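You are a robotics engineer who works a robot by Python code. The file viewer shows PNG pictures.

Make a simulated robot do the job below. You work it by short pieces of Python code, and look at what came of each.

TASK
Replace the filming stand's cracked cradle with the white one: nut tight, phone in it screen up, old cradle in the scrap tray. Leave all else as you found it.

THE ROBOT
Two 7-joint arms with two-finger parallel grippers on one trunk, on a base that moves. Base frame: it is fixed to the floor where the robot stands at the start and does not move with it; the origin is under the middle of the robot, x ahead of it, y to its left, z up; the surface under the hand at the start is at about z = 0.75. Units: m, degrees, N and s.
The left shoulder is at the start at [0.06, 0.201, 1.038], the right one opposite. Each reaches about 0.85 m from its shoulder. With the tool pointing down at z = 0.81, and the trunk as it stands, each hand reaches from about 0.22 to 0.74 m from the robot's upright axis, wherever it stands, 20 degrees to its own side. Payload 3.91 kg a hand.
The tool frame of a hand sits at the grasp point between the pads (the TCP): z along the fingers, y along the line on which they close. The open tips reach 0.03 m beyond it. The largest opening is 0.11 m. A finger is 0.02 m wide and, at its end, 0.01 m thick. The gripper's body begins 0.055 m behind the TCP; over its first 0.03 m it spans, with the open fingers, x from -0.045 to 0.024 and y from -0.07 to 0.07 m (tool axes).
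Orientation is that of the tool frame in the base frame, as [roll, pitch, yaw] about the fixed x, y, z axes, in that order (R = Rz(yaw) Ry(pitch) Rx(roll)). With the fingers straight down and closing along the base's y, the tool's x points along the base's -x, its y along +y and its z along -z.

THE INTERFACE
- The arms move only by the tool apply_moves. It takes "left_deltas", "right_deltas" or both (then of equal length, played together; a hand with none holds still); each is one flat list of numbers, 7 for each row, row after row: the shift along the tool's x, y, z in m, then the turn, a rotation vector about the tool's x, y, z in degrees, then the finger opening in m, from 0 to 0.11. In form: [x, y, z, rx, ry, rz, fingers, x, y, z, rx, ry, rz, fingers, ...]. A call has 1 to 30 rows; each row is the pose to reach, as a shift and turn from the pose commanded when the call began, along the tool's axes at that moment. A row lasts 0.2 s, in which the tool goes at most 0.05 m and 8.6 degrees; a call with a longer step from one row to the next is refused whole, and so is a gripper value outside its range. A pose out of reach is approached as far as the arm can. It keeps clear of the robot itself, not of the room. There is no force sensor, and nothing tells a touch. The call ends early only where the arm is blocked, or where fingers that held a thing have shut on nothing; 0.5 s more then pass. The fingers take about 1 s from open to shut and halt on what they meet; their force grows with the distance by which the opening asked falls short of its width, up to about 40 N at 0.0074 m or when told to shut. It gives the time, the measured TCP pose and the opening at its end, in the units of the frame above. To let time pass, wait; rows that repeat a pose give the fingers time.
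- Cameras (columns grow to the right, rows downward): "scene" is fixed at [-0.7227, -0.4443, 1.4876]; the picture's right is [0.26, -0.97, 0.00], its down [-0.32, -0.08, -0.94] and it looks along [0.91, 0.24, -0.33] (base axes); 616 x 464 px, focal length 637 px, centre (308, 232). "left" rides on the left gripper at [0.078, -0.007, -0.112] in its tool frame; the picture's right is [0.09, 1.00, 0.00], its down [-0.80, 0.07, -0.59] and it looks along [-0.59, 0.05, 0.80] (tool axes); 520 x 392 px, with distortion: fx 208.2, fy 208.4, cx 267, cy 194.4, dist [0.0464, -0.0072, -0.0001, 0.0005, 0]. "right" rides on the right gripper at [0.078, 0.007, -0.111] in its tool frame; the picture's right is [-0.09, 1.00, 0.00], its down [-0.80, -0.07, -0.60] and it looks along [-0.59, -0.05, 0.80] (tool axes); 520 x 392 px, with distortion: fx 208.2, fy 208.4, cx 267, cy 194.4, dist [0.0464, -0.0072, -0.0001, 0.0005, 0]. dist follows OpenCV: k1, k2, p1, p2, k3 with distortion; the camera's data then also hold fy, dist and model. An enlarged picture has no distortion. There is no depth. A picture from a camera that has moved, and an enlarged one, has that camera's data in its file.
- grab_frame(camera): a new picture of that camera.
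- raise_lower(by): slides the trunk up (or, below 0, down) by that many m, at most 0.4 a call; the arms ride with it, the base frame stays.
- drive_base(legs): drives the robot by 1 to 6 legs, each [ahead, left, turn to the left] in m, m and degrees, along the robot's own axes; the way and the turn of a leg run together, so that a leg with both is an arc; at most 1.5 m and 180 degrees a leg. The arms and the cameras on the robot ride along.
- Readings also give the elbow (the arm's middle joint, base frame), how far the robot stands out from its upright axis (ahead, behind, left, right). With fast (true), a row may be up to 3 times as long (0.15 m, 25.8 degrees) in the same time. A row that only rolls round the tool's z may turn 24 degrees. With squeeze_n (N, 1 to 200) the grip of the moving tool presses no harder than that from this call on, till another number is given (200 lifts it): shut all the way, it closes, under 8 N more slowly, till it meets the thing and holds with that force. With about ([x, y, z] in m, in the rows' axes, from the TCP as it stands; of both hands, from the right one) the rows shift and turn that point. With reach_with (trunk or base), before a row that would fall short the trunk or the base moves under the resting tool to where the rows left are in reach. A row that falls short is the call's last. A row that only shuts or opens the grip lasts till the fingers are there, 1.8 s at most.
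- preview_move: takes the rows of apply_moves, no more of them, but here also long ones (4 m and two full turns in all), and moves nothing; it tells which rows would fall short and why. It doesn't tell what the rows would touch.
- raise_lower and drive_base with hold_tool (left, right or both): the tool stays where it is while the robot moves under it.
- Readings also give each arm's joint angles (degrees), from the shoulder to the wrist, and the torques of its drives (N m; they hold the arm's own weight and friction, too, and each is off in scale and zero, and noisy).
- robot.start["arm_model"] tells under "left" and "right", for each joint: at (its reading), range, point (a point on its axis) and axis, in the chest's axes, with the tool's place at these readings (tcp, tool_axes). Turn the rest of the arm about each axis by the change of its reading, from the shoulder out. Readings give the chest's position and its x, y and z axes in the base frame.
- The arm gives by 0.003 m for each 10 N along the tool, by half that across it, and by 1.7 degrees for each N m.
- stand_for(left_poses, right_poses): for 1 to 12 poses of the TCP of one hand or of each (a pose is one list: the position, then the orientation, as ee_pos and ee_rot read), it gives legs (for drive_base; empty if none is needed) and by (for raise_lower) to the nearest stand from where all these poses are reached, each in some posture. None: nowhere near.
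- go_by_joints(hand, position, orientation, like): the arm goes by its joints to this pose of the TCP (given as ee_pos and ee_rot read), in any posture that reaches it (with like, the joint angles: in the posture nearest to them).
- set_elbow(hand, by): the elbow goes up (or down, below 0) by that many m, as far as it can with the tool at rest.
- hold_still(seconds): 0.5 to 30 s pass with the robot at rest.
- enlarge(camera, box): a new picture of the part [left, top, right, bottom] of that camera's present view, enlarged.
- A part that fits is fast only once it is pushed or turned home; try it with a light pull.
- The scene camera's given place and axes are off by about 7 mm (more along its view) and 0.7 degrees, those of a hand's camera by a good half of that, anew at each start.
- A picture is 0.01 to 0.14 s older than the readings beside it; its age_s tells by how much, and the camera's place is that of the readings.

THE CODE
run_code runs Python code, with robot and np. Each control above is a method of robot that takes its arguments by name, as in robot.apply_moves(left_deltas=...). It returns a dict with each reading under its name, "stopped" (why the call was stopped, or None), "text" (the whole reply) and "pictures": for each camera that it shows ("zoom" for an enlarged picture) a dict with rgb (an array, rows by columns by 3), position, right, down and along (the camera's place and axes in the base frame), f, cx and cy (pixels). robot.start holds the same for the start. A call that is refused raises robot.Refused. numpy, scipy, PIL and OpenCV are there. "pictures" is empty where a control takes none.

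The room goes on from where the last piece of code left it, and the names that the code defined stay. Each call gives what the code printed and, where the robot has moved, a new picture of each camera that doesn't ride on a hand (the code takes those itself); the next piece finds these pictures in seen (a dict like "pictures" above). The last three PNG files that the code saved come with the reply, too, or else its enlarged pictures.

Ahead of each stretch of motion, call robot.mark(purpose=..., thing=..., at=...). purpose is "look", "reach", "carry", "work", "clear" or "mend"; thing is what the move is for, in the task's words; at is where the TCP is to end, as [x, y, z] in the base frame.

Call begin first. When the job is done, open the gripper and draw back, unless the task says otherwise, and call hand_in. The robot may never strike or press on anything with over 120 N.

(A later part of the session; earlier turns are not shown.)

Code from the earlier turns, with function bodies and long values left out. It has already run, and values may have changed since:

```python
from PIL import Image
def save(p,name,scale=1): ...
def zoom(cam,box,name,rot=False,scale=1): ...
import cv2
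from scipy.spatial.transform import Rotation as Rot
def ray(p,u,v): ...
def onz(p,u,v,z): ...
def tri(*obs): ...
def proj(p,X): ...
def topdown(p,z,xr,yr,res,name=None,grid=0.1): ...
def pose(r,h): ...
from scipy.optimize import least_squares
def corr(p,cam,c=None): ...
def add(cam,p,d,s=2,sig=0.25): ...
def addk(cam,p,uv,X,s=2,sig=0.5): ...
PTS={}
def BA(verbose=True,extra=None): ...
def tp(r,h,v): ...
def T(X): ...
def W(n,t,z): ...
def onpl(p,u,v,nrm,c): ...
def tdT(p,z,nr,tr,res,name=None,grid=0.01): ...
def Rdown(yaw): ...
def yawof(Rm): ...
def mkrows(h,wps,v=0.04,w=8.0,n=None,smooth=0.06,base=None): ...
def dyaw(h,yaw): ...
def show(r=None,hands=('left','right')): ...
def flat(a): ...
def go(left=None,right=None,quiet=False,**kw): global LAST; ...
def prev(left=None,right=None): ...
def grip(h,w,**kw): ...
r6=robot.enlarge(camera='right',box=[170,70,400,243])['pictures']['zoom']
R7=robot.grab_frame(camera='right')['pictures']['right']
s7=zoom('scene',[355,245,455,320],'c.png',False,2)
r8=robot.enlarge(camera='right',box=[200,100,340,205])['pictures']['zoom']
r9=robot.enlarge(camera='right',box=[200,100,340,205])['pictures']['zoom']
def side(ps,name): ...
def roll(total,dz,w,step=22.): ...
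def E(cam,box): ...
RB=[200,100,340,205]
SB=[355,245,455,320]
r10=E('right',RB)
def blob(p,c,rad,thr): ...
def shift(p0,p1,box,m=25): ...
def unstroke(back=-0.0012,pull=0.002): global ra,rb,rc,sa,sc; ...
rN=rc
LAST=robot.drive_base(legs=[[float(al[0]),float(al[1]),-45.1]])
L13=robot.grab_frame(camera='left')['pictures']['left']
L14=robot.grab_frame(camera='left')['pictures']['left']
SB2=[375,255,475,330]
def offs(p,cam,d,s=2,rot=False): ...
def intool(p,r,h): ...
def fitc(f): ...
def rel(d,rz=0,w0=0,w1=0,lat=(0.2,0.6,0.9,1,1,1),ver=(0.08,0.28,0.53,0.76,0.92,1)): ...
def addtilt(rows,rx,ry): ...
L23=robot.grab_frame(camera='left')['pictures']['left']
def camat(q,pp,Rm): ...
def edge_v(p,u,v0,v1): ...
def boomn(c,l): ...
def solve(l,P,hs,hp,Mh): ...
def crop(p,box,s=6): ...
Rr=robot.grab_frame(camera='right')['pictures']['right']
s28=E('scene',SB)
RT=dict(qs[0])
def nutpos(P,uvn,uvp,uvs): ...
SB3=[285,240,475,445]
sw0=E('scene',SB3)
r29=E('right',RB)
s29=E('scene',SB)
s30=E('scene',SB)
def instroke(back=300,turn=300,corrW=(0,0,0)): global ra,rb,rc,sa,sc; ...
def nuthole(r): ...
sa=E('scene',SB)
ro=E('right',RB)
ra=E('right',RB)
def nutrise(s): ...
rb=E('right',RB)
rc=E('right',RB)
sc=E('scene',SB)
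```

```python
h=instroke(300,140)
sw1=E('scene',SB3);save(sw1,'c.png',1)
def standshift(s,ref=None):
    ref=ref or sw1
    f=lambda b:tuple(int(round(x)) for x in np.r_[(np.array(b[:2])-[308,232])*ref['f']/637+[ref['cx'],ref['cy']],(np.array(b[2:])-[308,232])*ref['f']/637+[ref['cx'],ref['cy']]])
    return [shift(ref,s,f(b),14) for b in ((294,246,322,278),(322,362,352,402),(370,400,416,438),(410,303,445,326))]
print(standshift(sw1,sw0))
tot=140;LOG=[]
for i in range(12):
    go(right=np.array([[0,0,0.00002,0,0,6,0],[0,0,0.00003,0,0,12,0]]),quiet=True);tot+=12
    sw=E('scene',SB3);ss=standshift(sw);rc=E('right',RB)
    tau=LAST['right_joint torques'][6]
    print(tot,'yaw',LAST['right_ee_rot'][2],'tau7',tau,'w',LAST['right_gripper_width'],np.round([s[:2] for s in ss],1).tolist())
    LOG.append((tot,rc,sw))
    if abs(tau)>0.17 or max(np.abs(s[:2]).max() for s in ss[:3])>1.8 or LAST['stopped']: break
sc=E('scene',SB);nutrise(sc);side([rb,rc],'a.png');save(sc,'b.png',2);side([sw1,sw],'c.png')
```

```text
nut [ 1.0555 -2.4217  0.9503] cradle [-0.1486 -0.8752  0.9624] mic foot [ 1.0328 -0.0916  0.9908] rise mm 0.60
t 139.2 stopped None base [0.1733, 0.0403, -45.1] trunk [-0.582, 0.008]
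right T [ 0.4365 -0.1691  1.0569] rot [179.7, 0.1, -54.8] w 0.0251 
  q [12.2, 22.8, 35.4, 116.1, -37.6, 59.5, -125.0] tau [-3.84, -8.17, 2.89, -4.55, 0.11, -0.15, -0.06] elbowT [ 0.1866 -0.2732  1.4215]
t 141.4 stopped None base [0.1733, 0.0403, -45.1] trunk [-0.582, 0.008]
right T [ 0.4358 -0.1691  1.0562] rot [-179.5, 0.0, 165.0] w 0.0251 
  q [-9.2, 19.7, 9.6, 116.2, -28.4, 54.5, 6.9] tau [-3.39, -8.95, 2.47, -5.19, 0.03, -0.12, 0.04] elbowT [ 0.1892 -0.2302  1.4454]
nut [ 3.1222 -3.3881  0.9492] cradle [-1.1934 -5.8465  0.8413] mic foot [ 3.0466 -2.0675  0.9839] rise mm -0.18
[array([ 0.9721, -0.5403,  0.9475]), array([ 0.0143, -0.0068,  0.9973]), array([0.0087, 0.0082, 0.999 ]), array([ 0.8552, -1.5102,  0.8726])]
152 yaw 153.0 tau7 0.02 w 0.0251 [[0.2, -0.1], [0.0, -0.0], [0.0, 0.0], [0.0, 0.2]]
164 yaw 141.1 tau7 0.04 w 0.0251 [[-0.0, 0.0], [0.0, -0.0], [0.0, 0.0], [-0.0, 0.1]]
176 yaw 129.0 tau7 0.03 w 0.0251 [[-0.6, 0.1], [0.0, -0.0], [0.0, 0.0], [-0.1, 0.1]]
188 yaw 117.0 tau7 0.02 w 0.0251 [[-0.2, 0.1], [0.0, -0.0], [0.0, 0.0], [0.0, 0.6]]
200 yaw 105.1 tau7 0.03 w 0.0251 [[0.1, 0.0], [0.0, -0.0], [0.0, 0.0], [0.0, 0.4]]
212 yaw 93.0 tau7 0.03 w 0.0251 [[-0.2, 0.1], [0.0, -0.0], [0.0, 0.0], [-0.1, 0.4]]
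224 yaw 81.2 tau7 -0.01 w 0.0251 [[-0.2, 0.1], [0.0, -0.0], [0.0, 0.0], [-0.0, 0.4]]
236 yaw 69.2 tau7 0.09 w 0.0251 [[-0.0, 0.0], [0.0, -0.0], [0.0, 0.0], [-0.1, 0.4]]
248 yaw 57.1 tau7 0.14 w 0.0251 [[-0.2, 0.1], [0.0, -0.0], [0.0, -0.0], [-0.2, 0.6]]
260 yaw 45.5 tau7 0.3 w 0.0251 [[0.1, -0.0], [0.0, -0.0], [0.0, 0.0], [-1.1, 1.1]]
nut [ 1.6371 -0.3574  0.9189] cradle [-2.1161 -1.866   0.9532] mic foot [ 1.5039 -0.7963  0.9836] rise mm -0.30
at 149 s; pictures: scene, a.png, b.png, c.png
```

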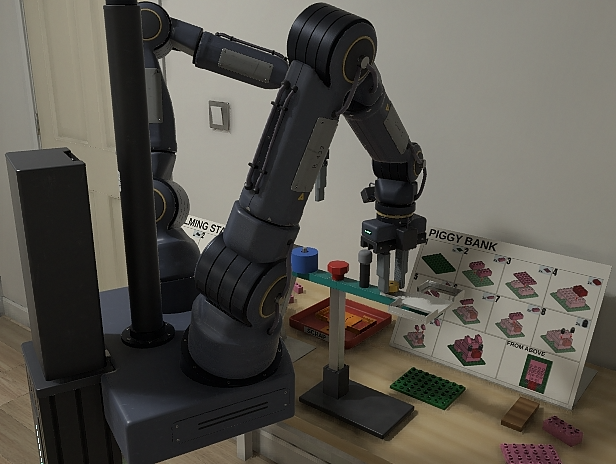

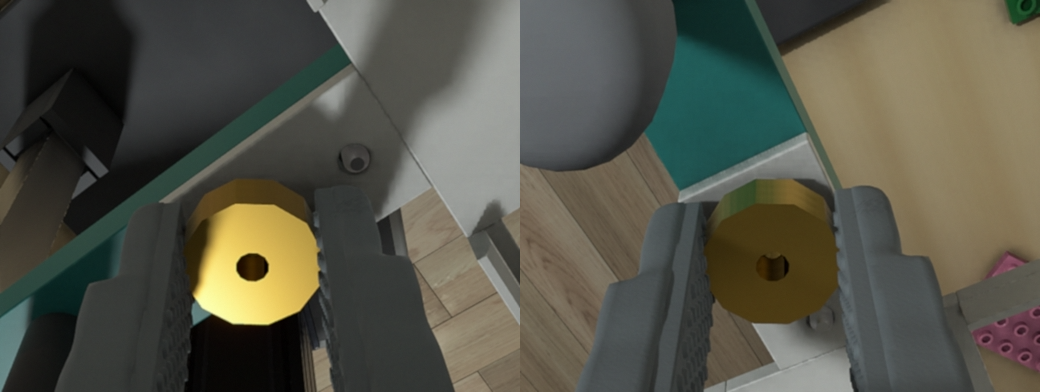

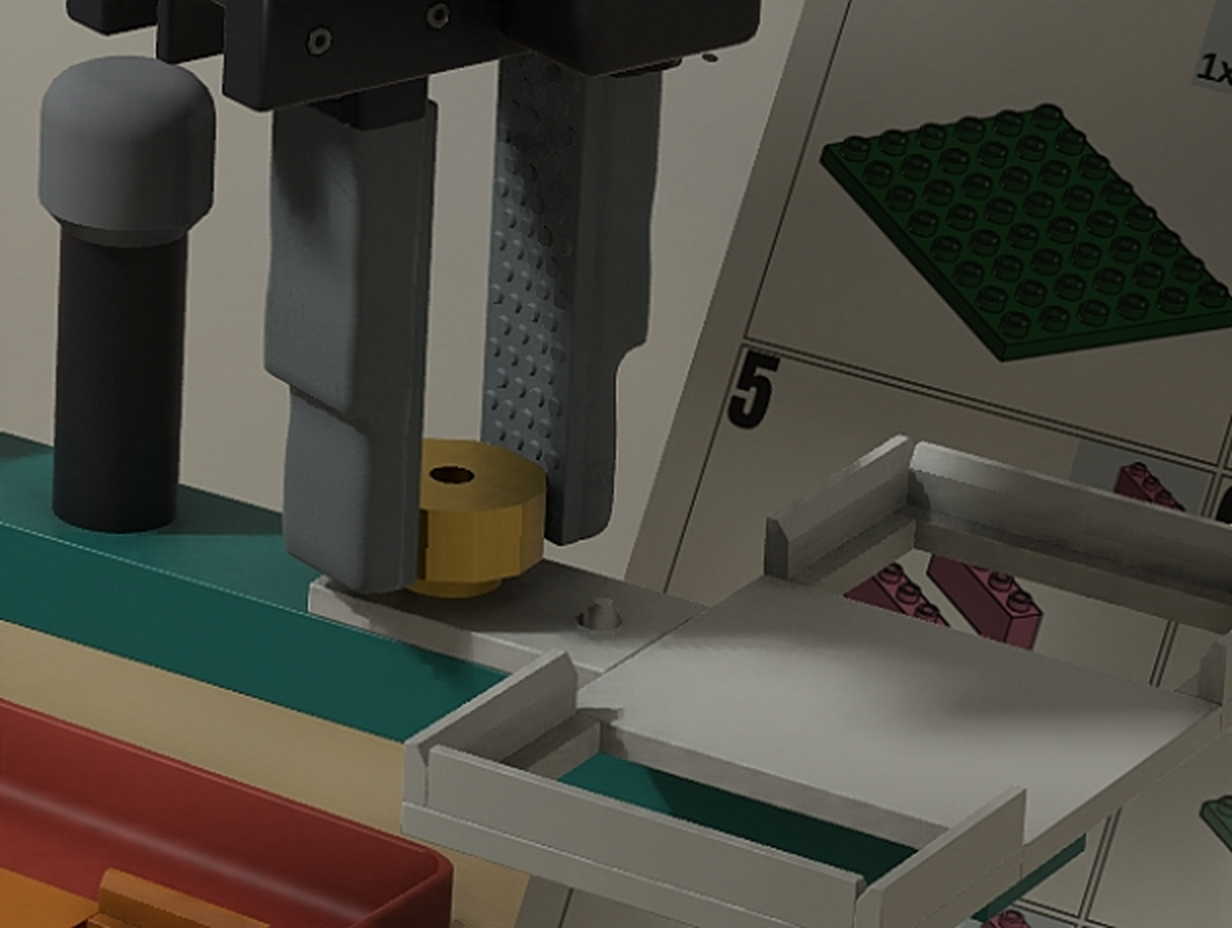

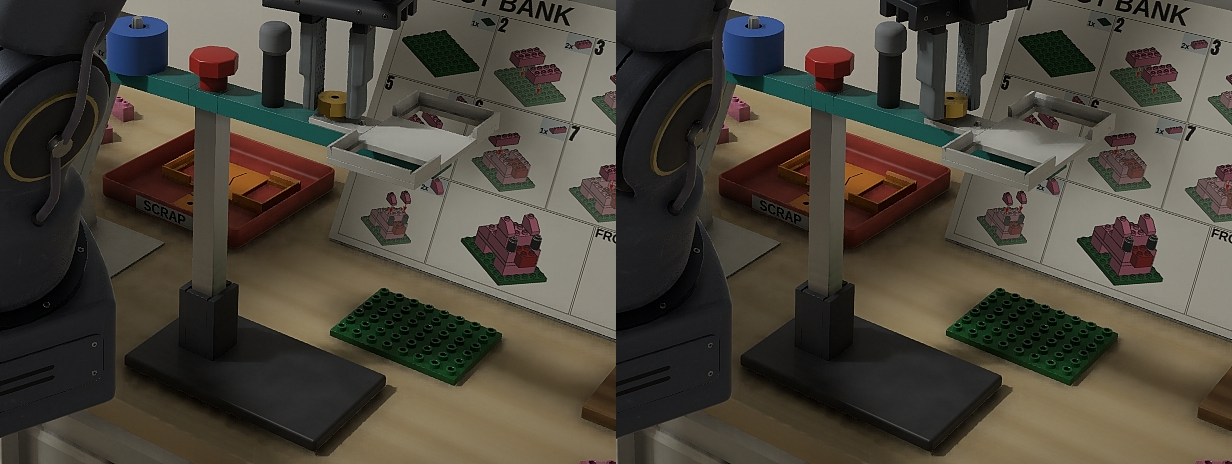

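```python
go(right=np.array([[0,0,0,0,0,5,0],[0,0,0,0,0,10,0]]));tot+=10
sw=E('scene',SB3);print(np.round([s[:2] for s in standshift(sw)],1).tolist());rd=E('right',RB)
side([rb,rc,rd],'a.png')
```

```text
t 149.6 stopped None base [0.1733, 0.0403, -45.1] trunk [-0.582, 0.008]
right T [ 0.4355 -0.1688  1.0559] rot [-180.0, 0.4, 36.1] w 0.0252 
  q [-27.2, 19.9, -11.7, 116.1, -20.1, 52.0, 128.1] tau [-2.84, -7.63, 0.82, -6.7, 0.26, -0.28, 0.48] elbowT [ 0.1918 -0.1956  1.456 ]
[[0.2, -0.1], [0.0, -0.0], [0.0, -0.0], [-1.1, 0.9]]
at 150 s; pictures: scene, a.png
```

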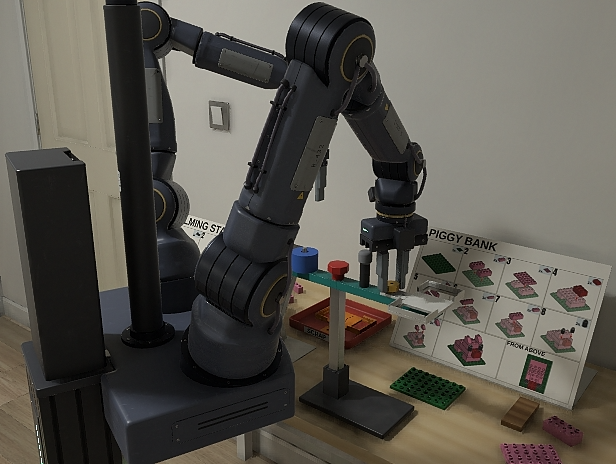

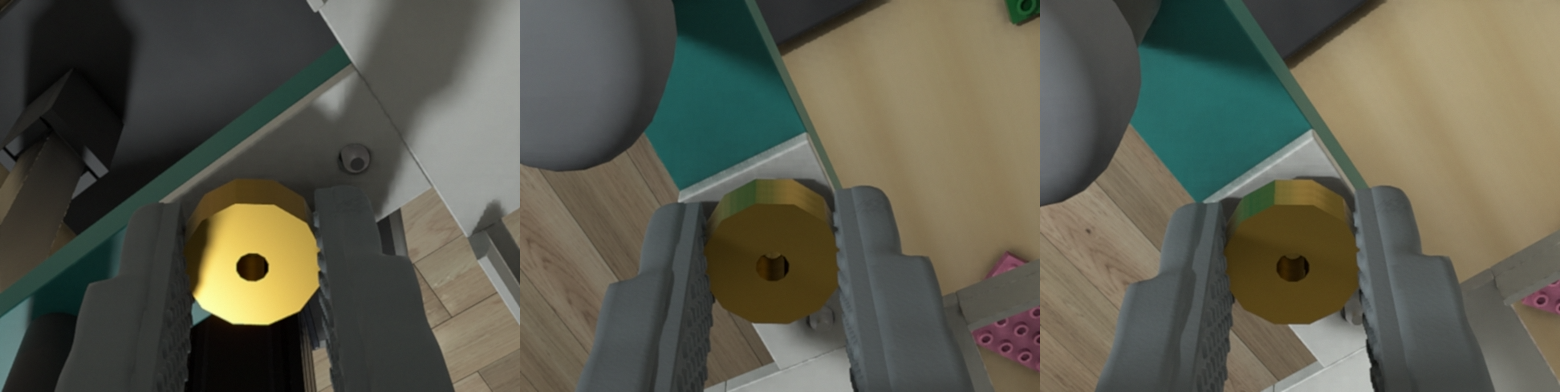

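```python
def enh(a): 
    a=a.astype(float);return np.clip(a*(200/np.percentile(a,97)),0,255).astype('u1')
Image.fromarray(np.hstack([enh(crop(p,(170,165,335,340),3)) for p in (LOG[-3][1],rc,rd)])).save('a.png')
sd=E('scene',[380,272,410,302]);save(sd,'b.png',1.5)
```

```text
at 150 s; pictures: a.png, b.png
```

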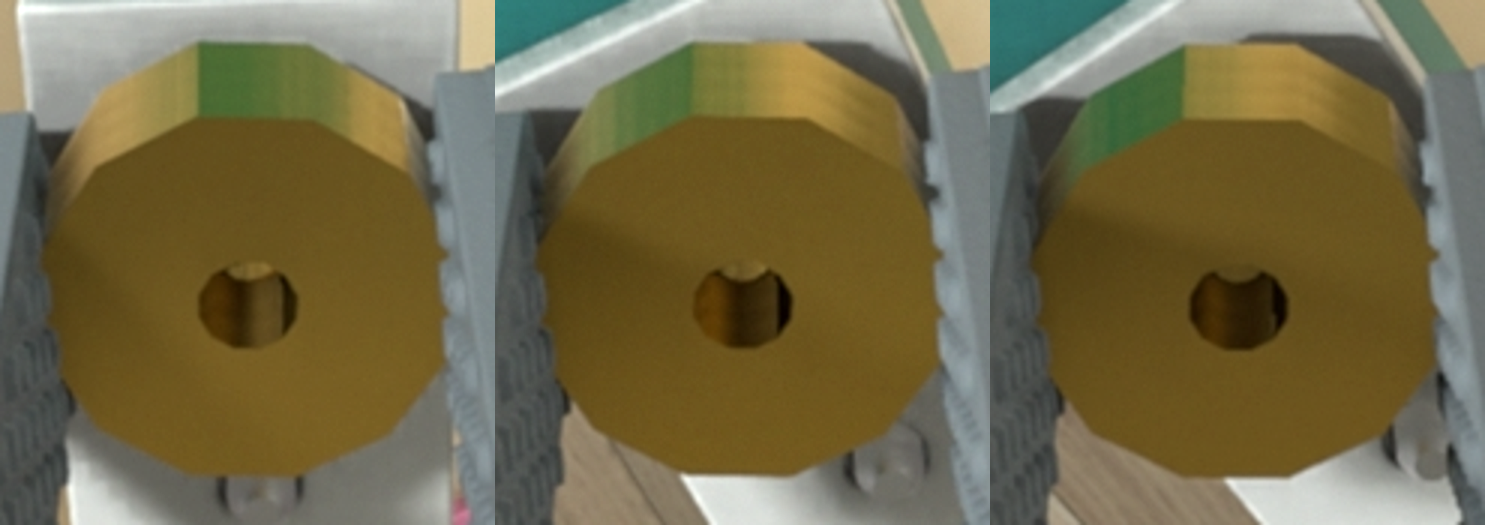

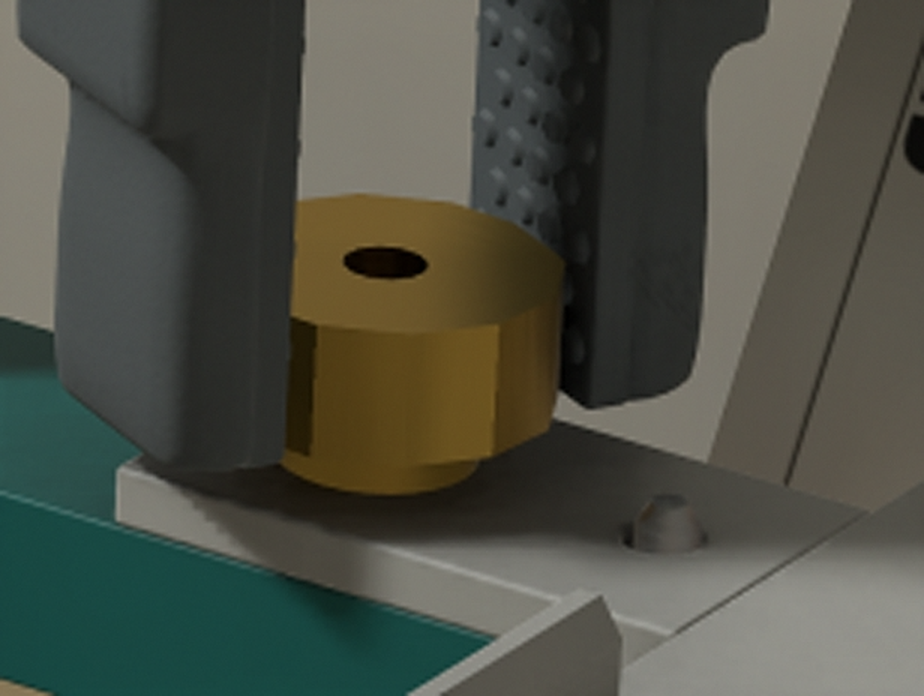

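```python
robot.mark(purpose='clear',thing='nut',at=flat(W(0.4355,-0.169,1.10)))
grip('right',0.038)
s31=E('scene',SB);nutrise(s31);r31=E('right',RB)
p=T(LAST['right_ee_pos']);dy=dyaw('right',-23.4);print(dy)
base=(pose(LAST,'right')[0],pose(LAST,'right')[1])
rows=mkrows('right',[(W(p[0],p[1],1.095),0,0.038),(W(0.44,-0.30,1.11),dy*0.25,0.05),(W(0.443,-0.45,1.05),dy*0.55,0.07),(W(0.4445,-0.574,0.87),dy,0.078),(W(0.4445,-0.574,0.815),dy,0.078)],v=0.042,w=8.2)
print(len(rows));prev(right=rows)
robot.mark(purpose='reach',thing='phone',at=flat(W(0.4445,-0.574,0.783)))
go(right=rows);P32=LAST
PB=[170,70,400,243]
r32=E('right',PB);save(r32,'a.png',2);s32=E('scene',SB2);save(s32,'b.png',2)
```

```text
t 150.4 stopped None base [0.1734, 0.0403, -45.1] trunk [-0.582, 0.008]
right T [ 0.4362 -0.1687  1.0563] rot [179.9, 0.1, 34.9] w 0.0384 
  q [-27.1, 19.7, -11.8, 116.2, -19.7, 51.7, 128.7] tau [-3.75, -7.68, 1.21, -4.84, 0.04, -0.04, 0.03] elbowT [ 0.1925 -0.1941  1.4551]
nut [0.2655 0.211  0.9735] cradle [-0.1679  0.0774  0.9919] mic foot [0.3677 0.007  0.9917] rise mm -0.05
121.69999999999999
20
every row is in reach
t 155.3 stopped None base [0.1733, 0.0403, -45.1] trunk [-0.582, 0.008]
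right T [ 0.4444 -0.5765  0.8157] rot [180.0, 0.1, 156.5] w 0.079 
  q [35.7, 64.9, 1.4, 52.6, -22.2, 52.5, -45.1] tau [-6.29, -19.36, 1.38, -4.87, -0.03, 0.07, -0.01] elbowT [ 0.2662 -0.397   1.2118]
at 155 s; pictures: scene, a.png, b.png
```

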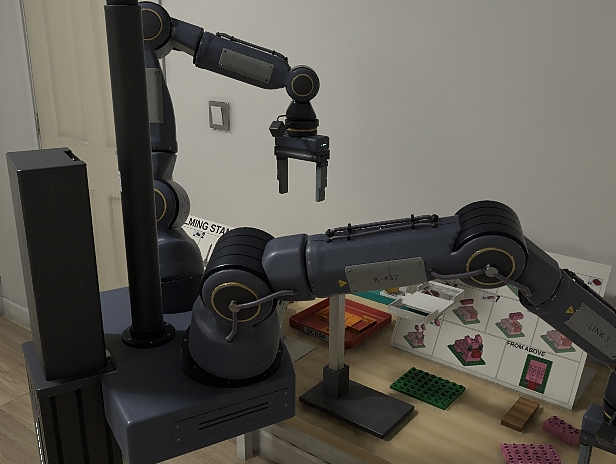

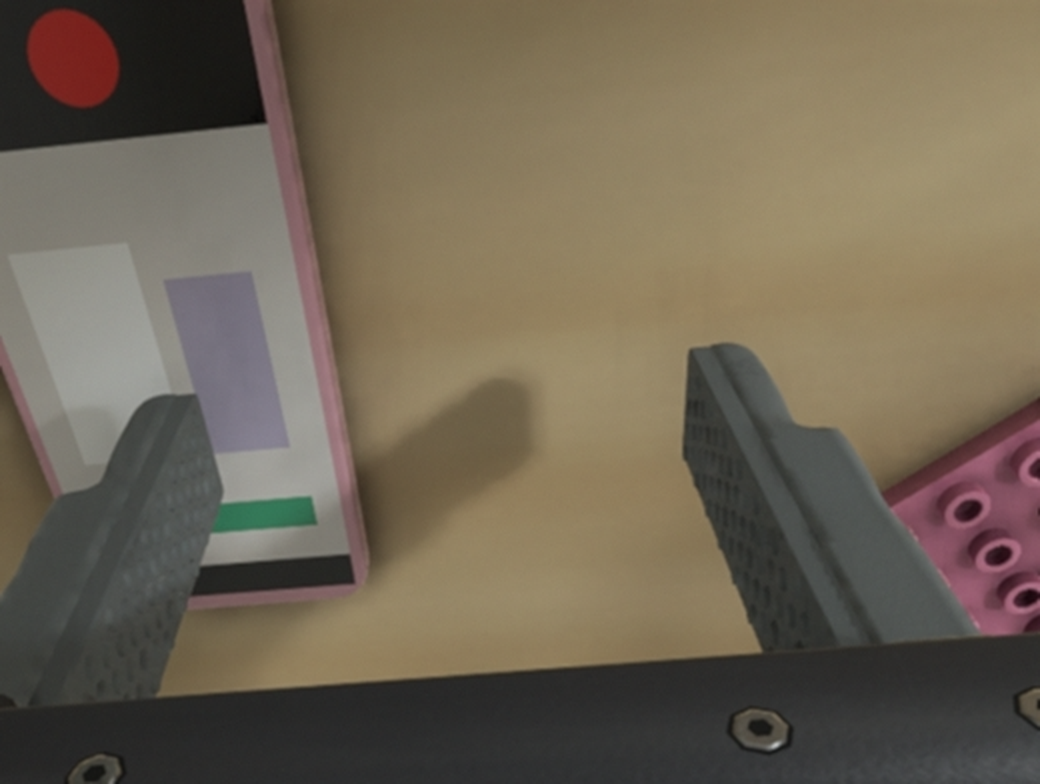

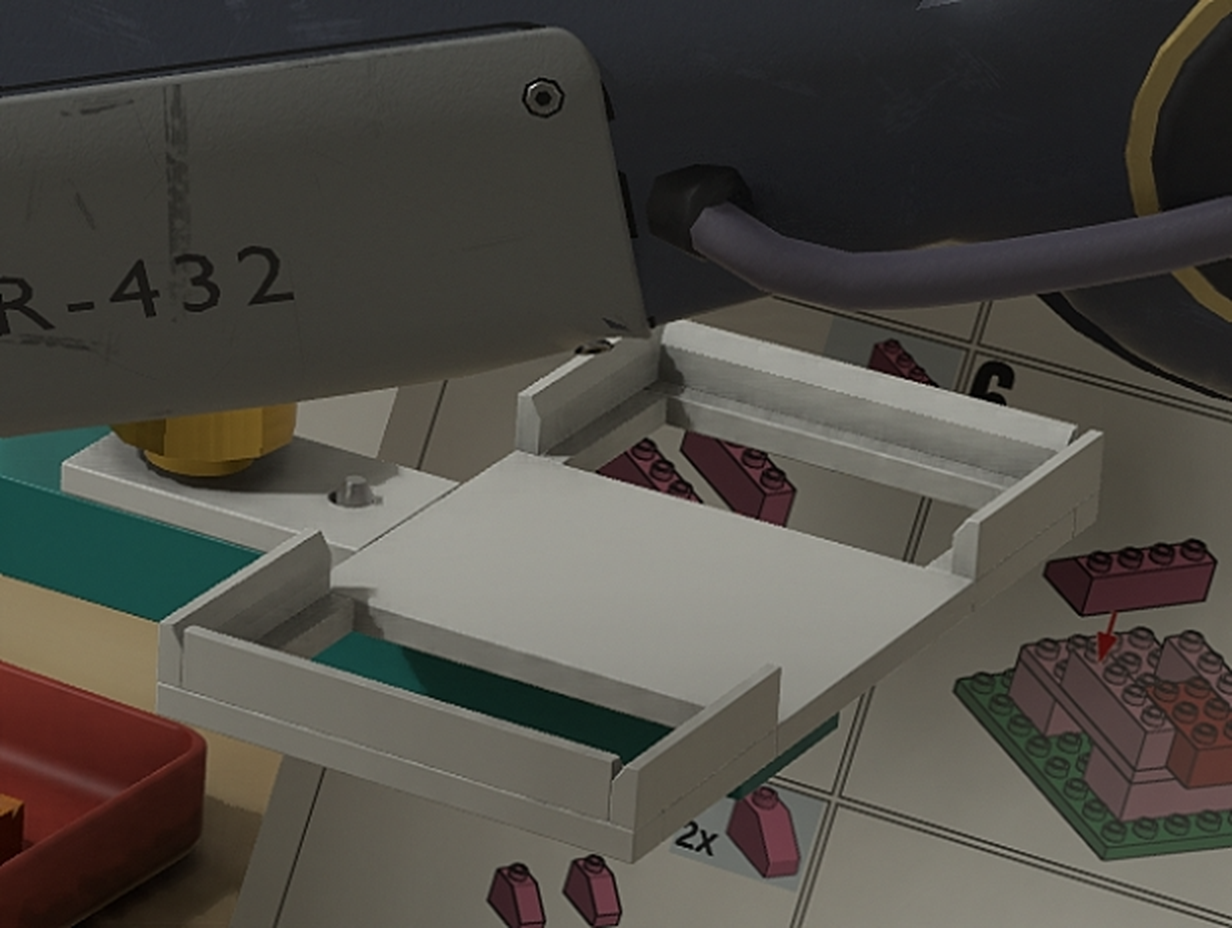

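```python
zp=0.7585
print('release',T(onz(corr(r6,'right'),412/2,130/2,zp)))
for nm,p,c,uv in (('15s',R7,'right',(761,406)),('62s',L13,'left',(184,226)),('66s',L14,'left',(119,42)),('92s',L23,'left',(111,45)),('now',r32,'right',(73,58))):
    print(nm,T(onz(corr(p,c),uv[0]/2,uv[1]/2,zp)))
r32b=E('right',PB);print(shift(r32,r32b,(10,20,150,170),8))
R32=robot.grab_frame(camera='right')['pictures']['right'];save(R32,'a.png',2)
tdT(corr(R32,'right'),zp,(0.33,0.56),(-0.74,-0.36),0.0004,'b.png',0.02)
print(T(onz(corr(r32,'right'),968/2,509/2,0.759)),T(PTS['pk3']))
```

```text
release [ 0.4104 -0.573   0.7585]
15s [ 0.4139 -0.5714  0.7585]
62s [ 0.4127 -0.5731  0.7585]
66s [ 0.4138 -0.5709  0.7585]
92s [ 0.4134 -0.5732  0.7585]
now [ 0.3888 -0.6281  0.7585]
[-0.0075 -0.0006  0.9997]
[ 0.4908 -0.4701  0.759 ] [ 0.5001 -0.4813  0.7591]
at 155 s; pictures: a.png, b.png
```

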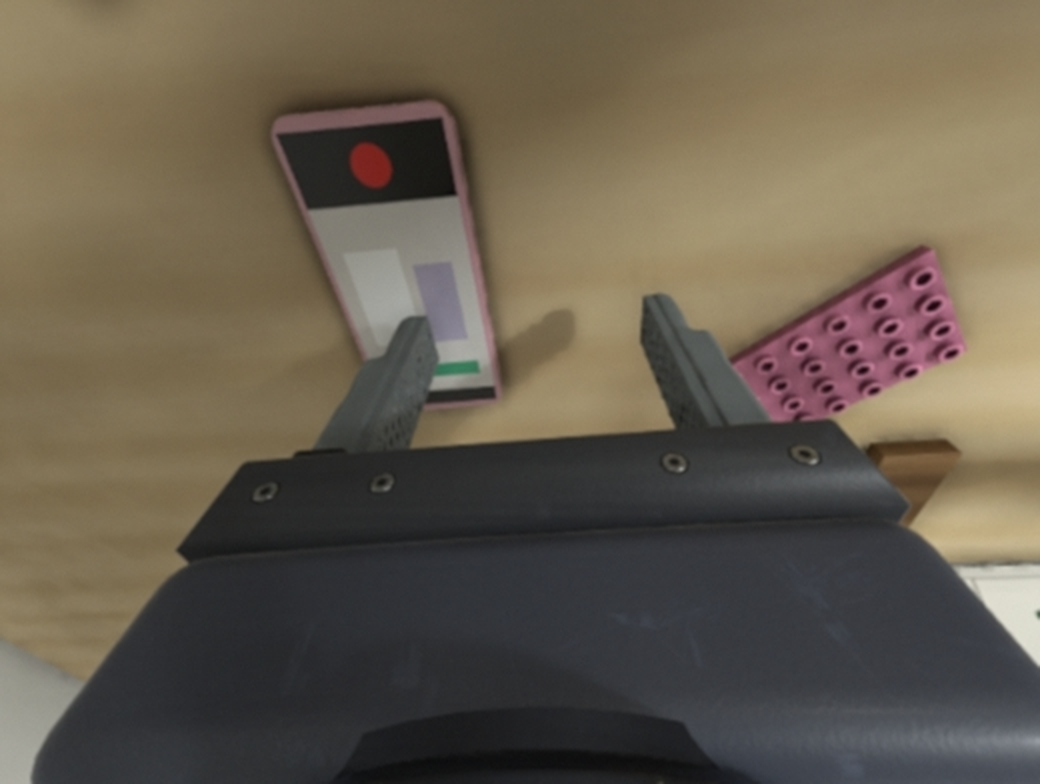

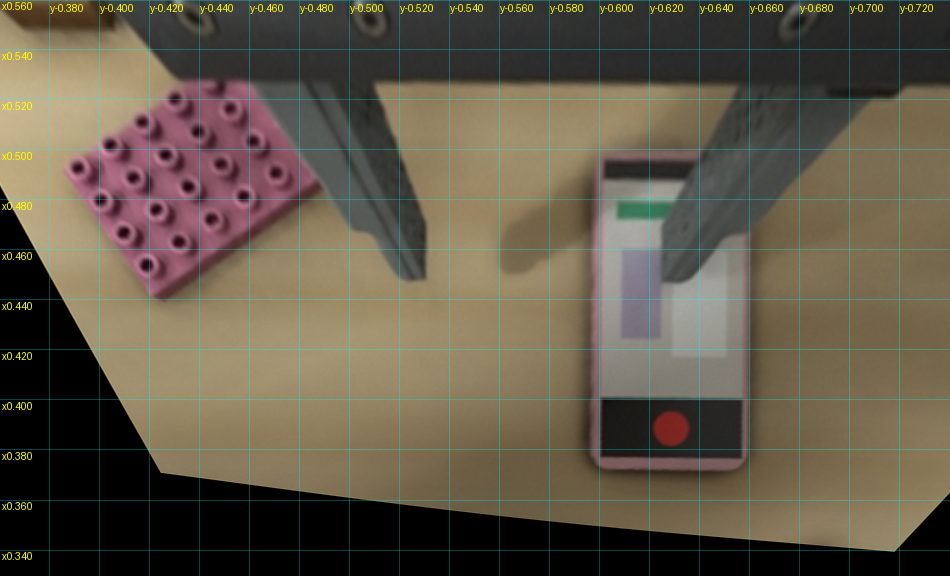

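```python
f3=dict(dot=(412,130),pft=(574,558),pfi=(484,564),pni=(468,378),pnt=(571,368),wno=(292,350),wni=(434,337),gft=(587,638),gnt=(586,609),bt=(626,204),bo=(223,242),wfo=(336,574))
PM={k:onz(RT,u/2,v/2,0.0233) for k,(u,v) in f3.items()}
print(np.linalg.norm(PM['bt']-PM['bo']),np.linalg.norm(PTS['bt']-PTS['bo']),np.linalg.norm(PM['dot']-PM['gft']),np.linalg.norm(PTS['dot']-PTS['gft']),PM['dot'])
def fitp(f):
    X=np.array([PM[k] for k in f]);uv=np.array(list(f.values()))/2
    o=least_squares(lambda x:(proj(RT,Rot.from_rotvec([0,0,x[3]]).apply(X)+x[:3])-uv).ravel(),np.zeros(4),x_scale=0.001)
    print('tool shift mm',o.x[:3]*1000,'rz',np.degrees(o.x[3]),'rms',np.sqrt(np.mean(o.fun**2)));return o.x
x32=fitp(dict(dot=(73,58),pft=(289,447),pni=(164,280),pnt=(251,271),wno=(8,256),wni=(128,243),gft=(317,524),gnt=(311,497),bt=(267,123)))
print(T(tp(P32,'right',x32[:3])))
tdT(corr(Rr,'right'),0.75,(-0.1,0.6),(-1.0,-0.2),0.001,'a.png',0.05)
tdT(corr(L13,'left'),0.75,(-0.1,0.6),(-1.0,-0.2),0.001,'b.png',0.05)
d=x32[:3]+[0.0145,0,-0.0003]
rows=np.array([[d[0]*a,d[1]*a,d[2]*b,0,0,np.degrees(x32[3])*a,0.078] for a,b in zip((0.15,0.5,0.85,1,1),(0,0,0.1,0.3,1))])
prev(right=rows)
```

```text
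0.035601021147813605 0.057179041004122536 0.05461651465848738 0.09512767177733374 [ 0.038  -0.005   0.0233]
tool shift mm [  3.7122 -31.2072  22.5275] rz -3.078494236025848 rms 1.9831012042620528
[ 0.4405 -0.6076  0.7932]
every row is in reach
at 155 s; pictures: scene, a.png, b.png
```

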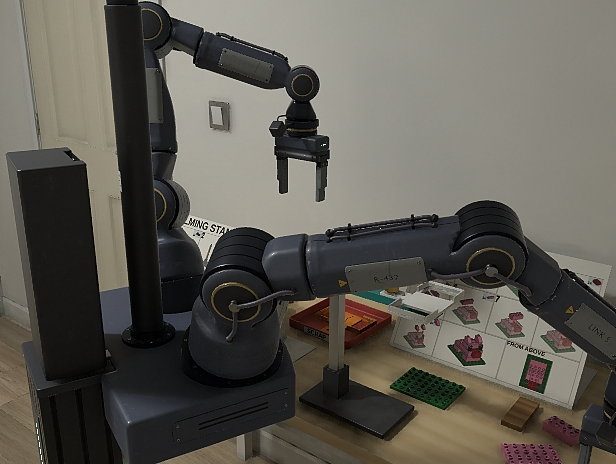

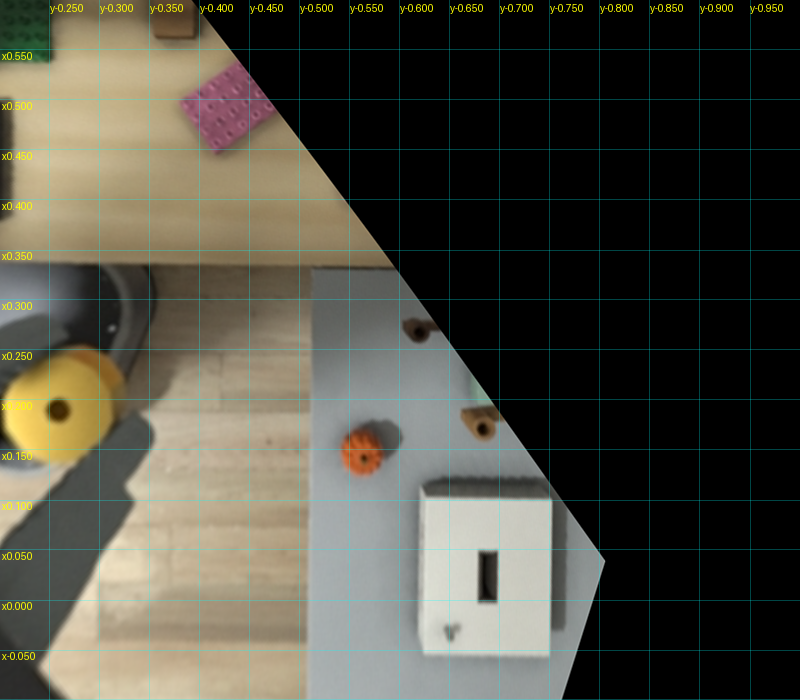

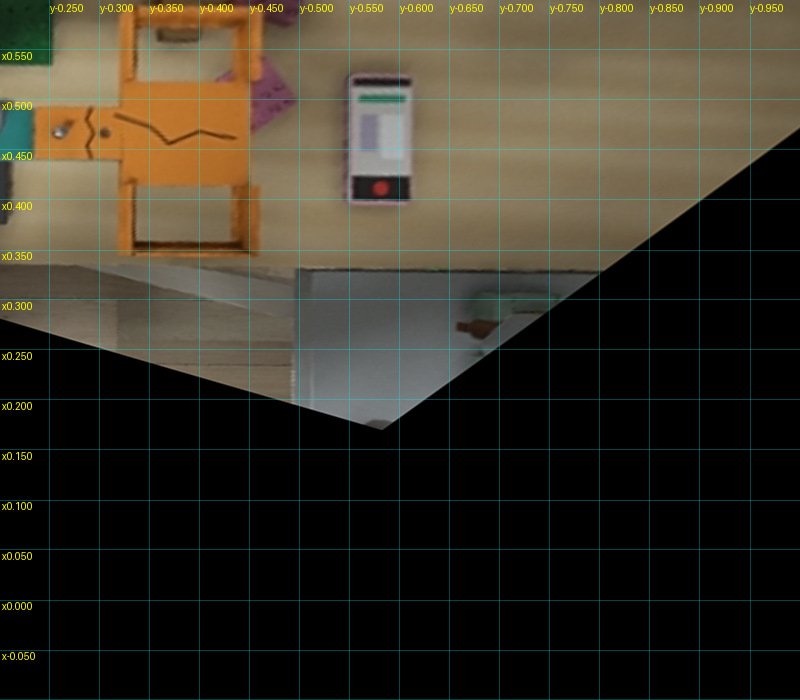

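```python
RP=dict(RT)
for k in ('f','cx','cy'): RP[k]=r32[k]
PM={k:onz(RP,u/2,v/2,0.0233) for k,(u,v) in f3.items()}
print(np.linalg.norm(PM['bt']-PM['bo']),np.linalg.norm(PTS['bt']-PTS['bo']),np.linalg.norm(PM['dot']-PM['gft']),np.linalg.norm(PTS['dot']-PTS['gft']),PM['dot'])
def fitp(f):
    X=np.array([PM[k] for k in f]);uv=np.array(list(f.values()))/2
    o=least_squares(lambda x:(proj(RP,Rot.from_rotvec([0,0,x[3]]).apply(X)+x[:3])-uv).ravel(),np.zeros(4),x_scale=0.001)
    print('tool shift mm',o.x[:3]*1000,'rz',np.degrees(o.x[3]),'rms',np.sqrt(np.mean(o.fun**2)));return o.x
x32=fitp(dict(dot=(73,58),pft=(289,447),pni=(164,280),pnt=(251,271),wno=(8,256),wni=(128,243),gft=(317,524),gnt=(311,497),bt=(267,123)))
c=T(tp(P32,'right',x32[:3]));print(c)
assert np.abs(c-[0.4373,-0.6292,0.782]).max()<0.003
d=x32[:3]+[0.0145,0,-0.0004]
rows=np.array([[d[0]*a,d[1]*a,d[2]*b,0,0,np.degrees(x32[3])*a,0.078] for a,b in zip((0.12,0.42,0.75,0.95,1,1),(0,0,0.05,0.2,0.4,0.55))])
robot.mark(purpose='reach',thing='phone',at=flat(tp(P32,'right',d)))
go(right=rows);P33=LAST
r33=E('right',PB);save(r33,'a.png',2)
```

```text
0.05628541473729903 0.057179041004122536 0.09382926385036917 0.09512767177733374 [ 0.0479 -0.0005  0.0233]
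tool shift mm [  8.7012 -52.9616  32.5423] rz -0.18496886237081892 rms 0.2317725031332951
[ 0.4354 -0.6294  0.7831]
t 157.0 stopped None base [0.1733, 0.0403, -45.1] trunk [-0.582, 0.008]
right T [ 0.423  -0.6272  0.7979] rot [180.0, 0.1, 156.5] w 0.079 
  q [40.6, 72.4, 2.9, 36.3, -20.9, 59.6, -53.1] tau [-6.51, -20.04, 0.79, -5.26, -0.07, -0.03, 0.02] elbowT [ 0.2611 -0.4103  1.1619]
at 157 s; pictures: scene, a.png
```

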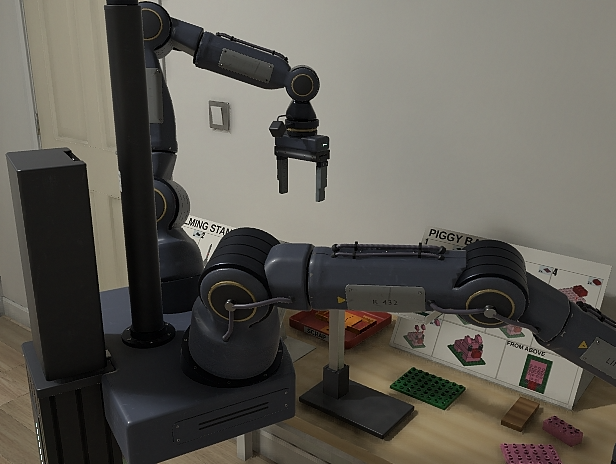

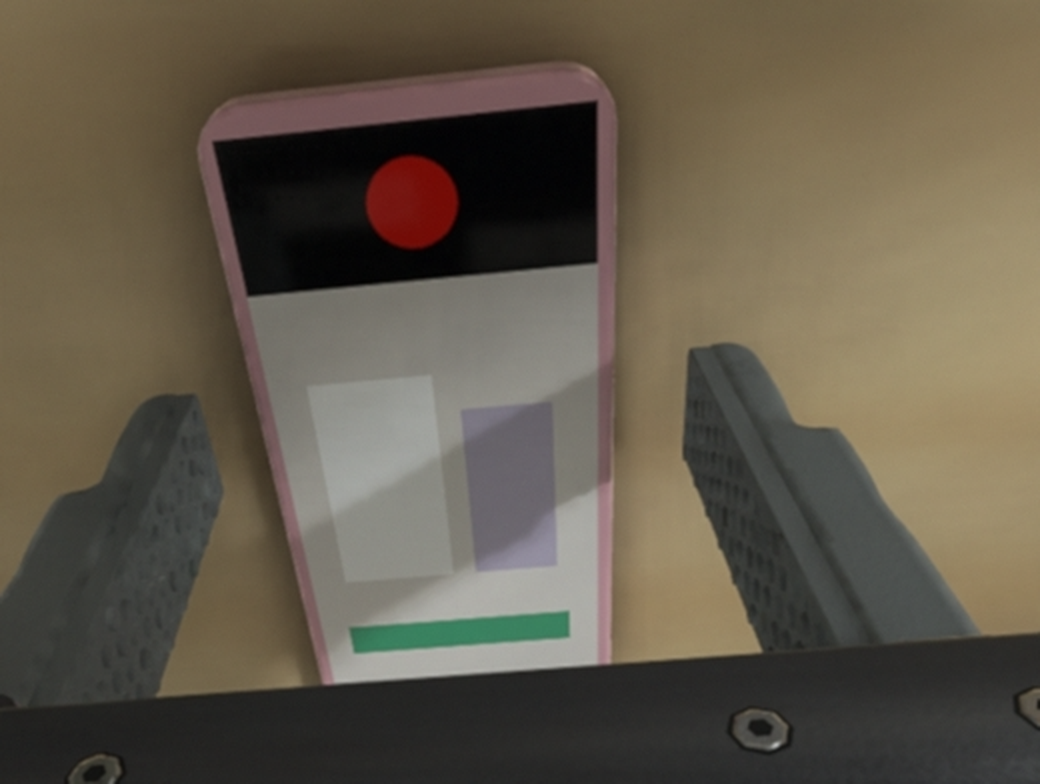

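```python
PM={k:onz(RP,u/2,v/2,0.0252) for k,(u,v) in f3.items()}
x33=fitp(dict(dot=(412,202),pft=(557,566),pfi=(476,572),pni=(461,409),pnt=(552,402),wno=(306,386),wni=(431,375),gft=(570,637),gnt=(569,611),bt=(597,262),bo=(247,297),wfo=(345,582)))
d=x33[:3]+[0.0148,0,-0.0005];print(d)
rows=rel(d,np.degrees(x33[3]),0.078,0.074,lat=(0.4,0.8,1,1),ver=(0.2,0.55,0.85,1));prev(right=rows)
go(right=rows)
r34=E('right',PB)
grip('right',0.0,squeeze_n=30);P35=LAST
r35=E('right',PB);save(r34,'b.png',2);save(r35,'a.png',2)
```

```text
tool shift mm [-13.6843  -1.9318  15.7258] rz -0.25059207615796275 rms 0.32982730265492505
[ 0.0011 -0.0019  0.0152]
every row is in reach
t 158.4 stopped None base [0.1733, 0.0403, -45.1] trunk [-0.582, 0.008]
right T [ 0.421  -0.6297  0.7819] rot [179.9, 0.0, 157.1] w 0.0729 
  q [41.1, 75.2, 3.1, 33.0, -20.8, 60.1, -54.5] tau [-6.21, -20.35, 0.89, -5.35, -0.04, 0.06, 0.01] elbowT [ 0.2633 -0.4115  1.1453]
t 159.5 stopped None base [0.1733, 0.0403, -45.1] trunk [-0.582, 0.008]
right T [ 0.4201 -0.6296  0.7832] rot [-180.0, 0.3, 157.2] w 0.0634 
  q [41.2, 74.7, 3.0, 34.0, -20.8, 59.2, -54.3] tau [-6.27, -20.06, 1.09, -6.15, 0.02, 0.12, -0.04] elbowT [ 0.2591 -0.407   1.1461]
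at 160 s; pictures: scene, b.png, a.png
```

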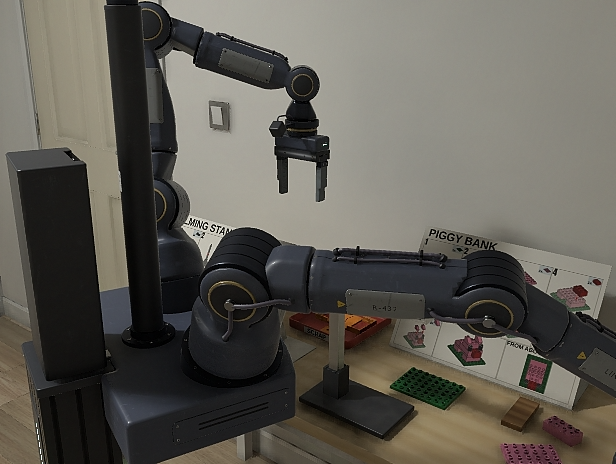

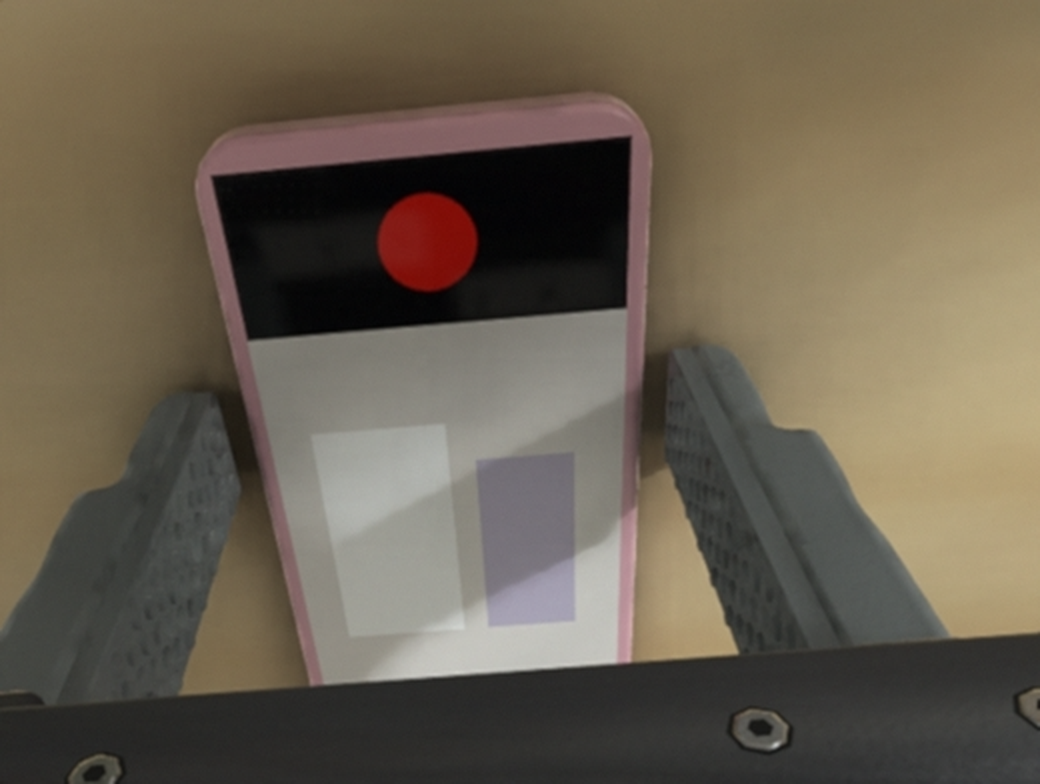

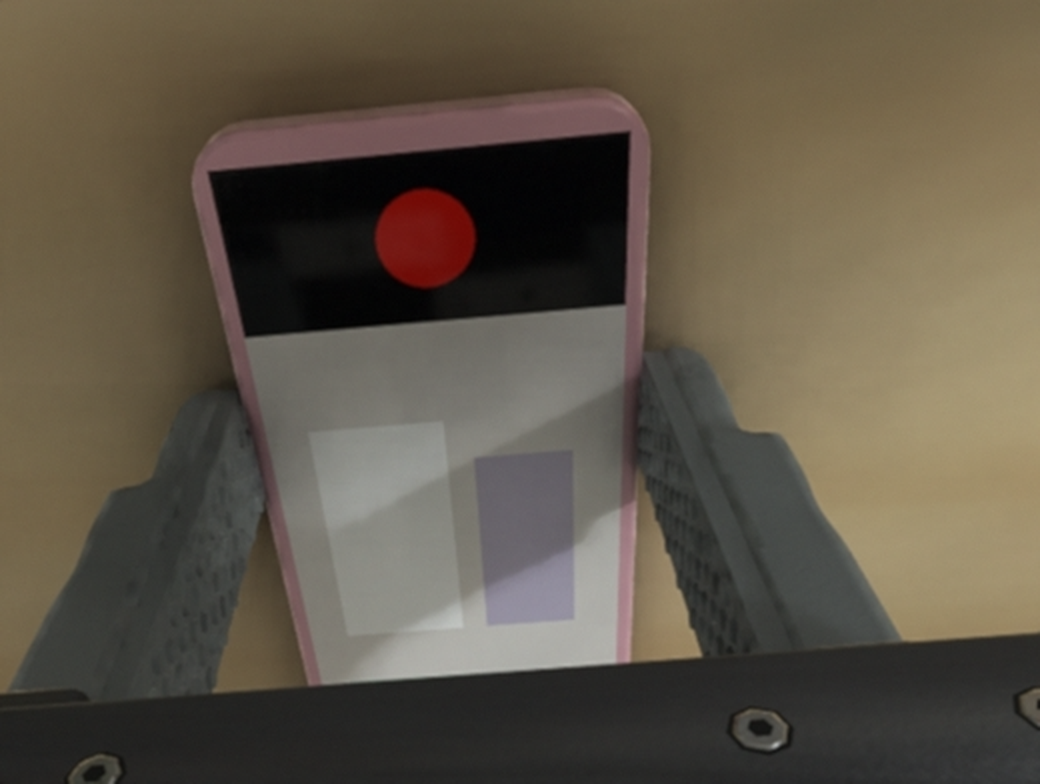

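```python
x35=fitp(dict(dot=(425,238),pft=(574,619),pfi=(487,625),pni=(474,458),pnt=(572,450),wno=(308,432),wni=(443,421),bt=(625,304),bo=(246,338),wfo=(347,635)))
p=T(LAST['right_ee_pos']);dy=dyaw('right',-23.55)
pb=(np.array(LAST['right_ee_pos']),Rot.from_euler('xyz',[179.97,0.12,157.1],degrees=True).as_matrix())
rows=mkrows('right',[(W(p[0],p[1]+0.003,0.86),0,0),(W(0.42,-0.46,1.05),dy,0),(W(0.42,-0.32,1.11),dy,0),(W(0.42,-0.241,1.105),dy,0),(W(0.42,-0.241,1.072),dy,0)],v=0.034,base=pb);rows[:,6]=0
print(len(rows));prev(right=rows)
robot.mark(purpose='carry',thing='phone',at=flat(W(0.42,-0.241,1.052)))
go(right=rows);P36=LAST
r36=E('right',PB);s36=E('scene',SB2);save(r36,'a.png',2);save(s36,'b.png',2)
```

```text
tool shift mm [-14.5285  -0.1663   0.1478] rz 0.2695387876299643 rms 0.35507337031039105
20
every row is in reach
t 163.9 stopped None base [0.1733, 0.0403, -45.1] trunk [-0.582, 0.008]
right T [ 0.4213 -0.2411  1.07  ] rot [179.9, -0.3, 156.5] w 0.0634 
  q [2.7, 14.9, 10.1, 113.3, -26.9, 57.8, 1.0] tau [-3.28, -9.16, 2.18, -5.78, -0.03, 0.01, -0.04] elbowT [ 0.1608 -0.2445  1.4429]
at 164 s; pictures: scene, a.png, b.png
```

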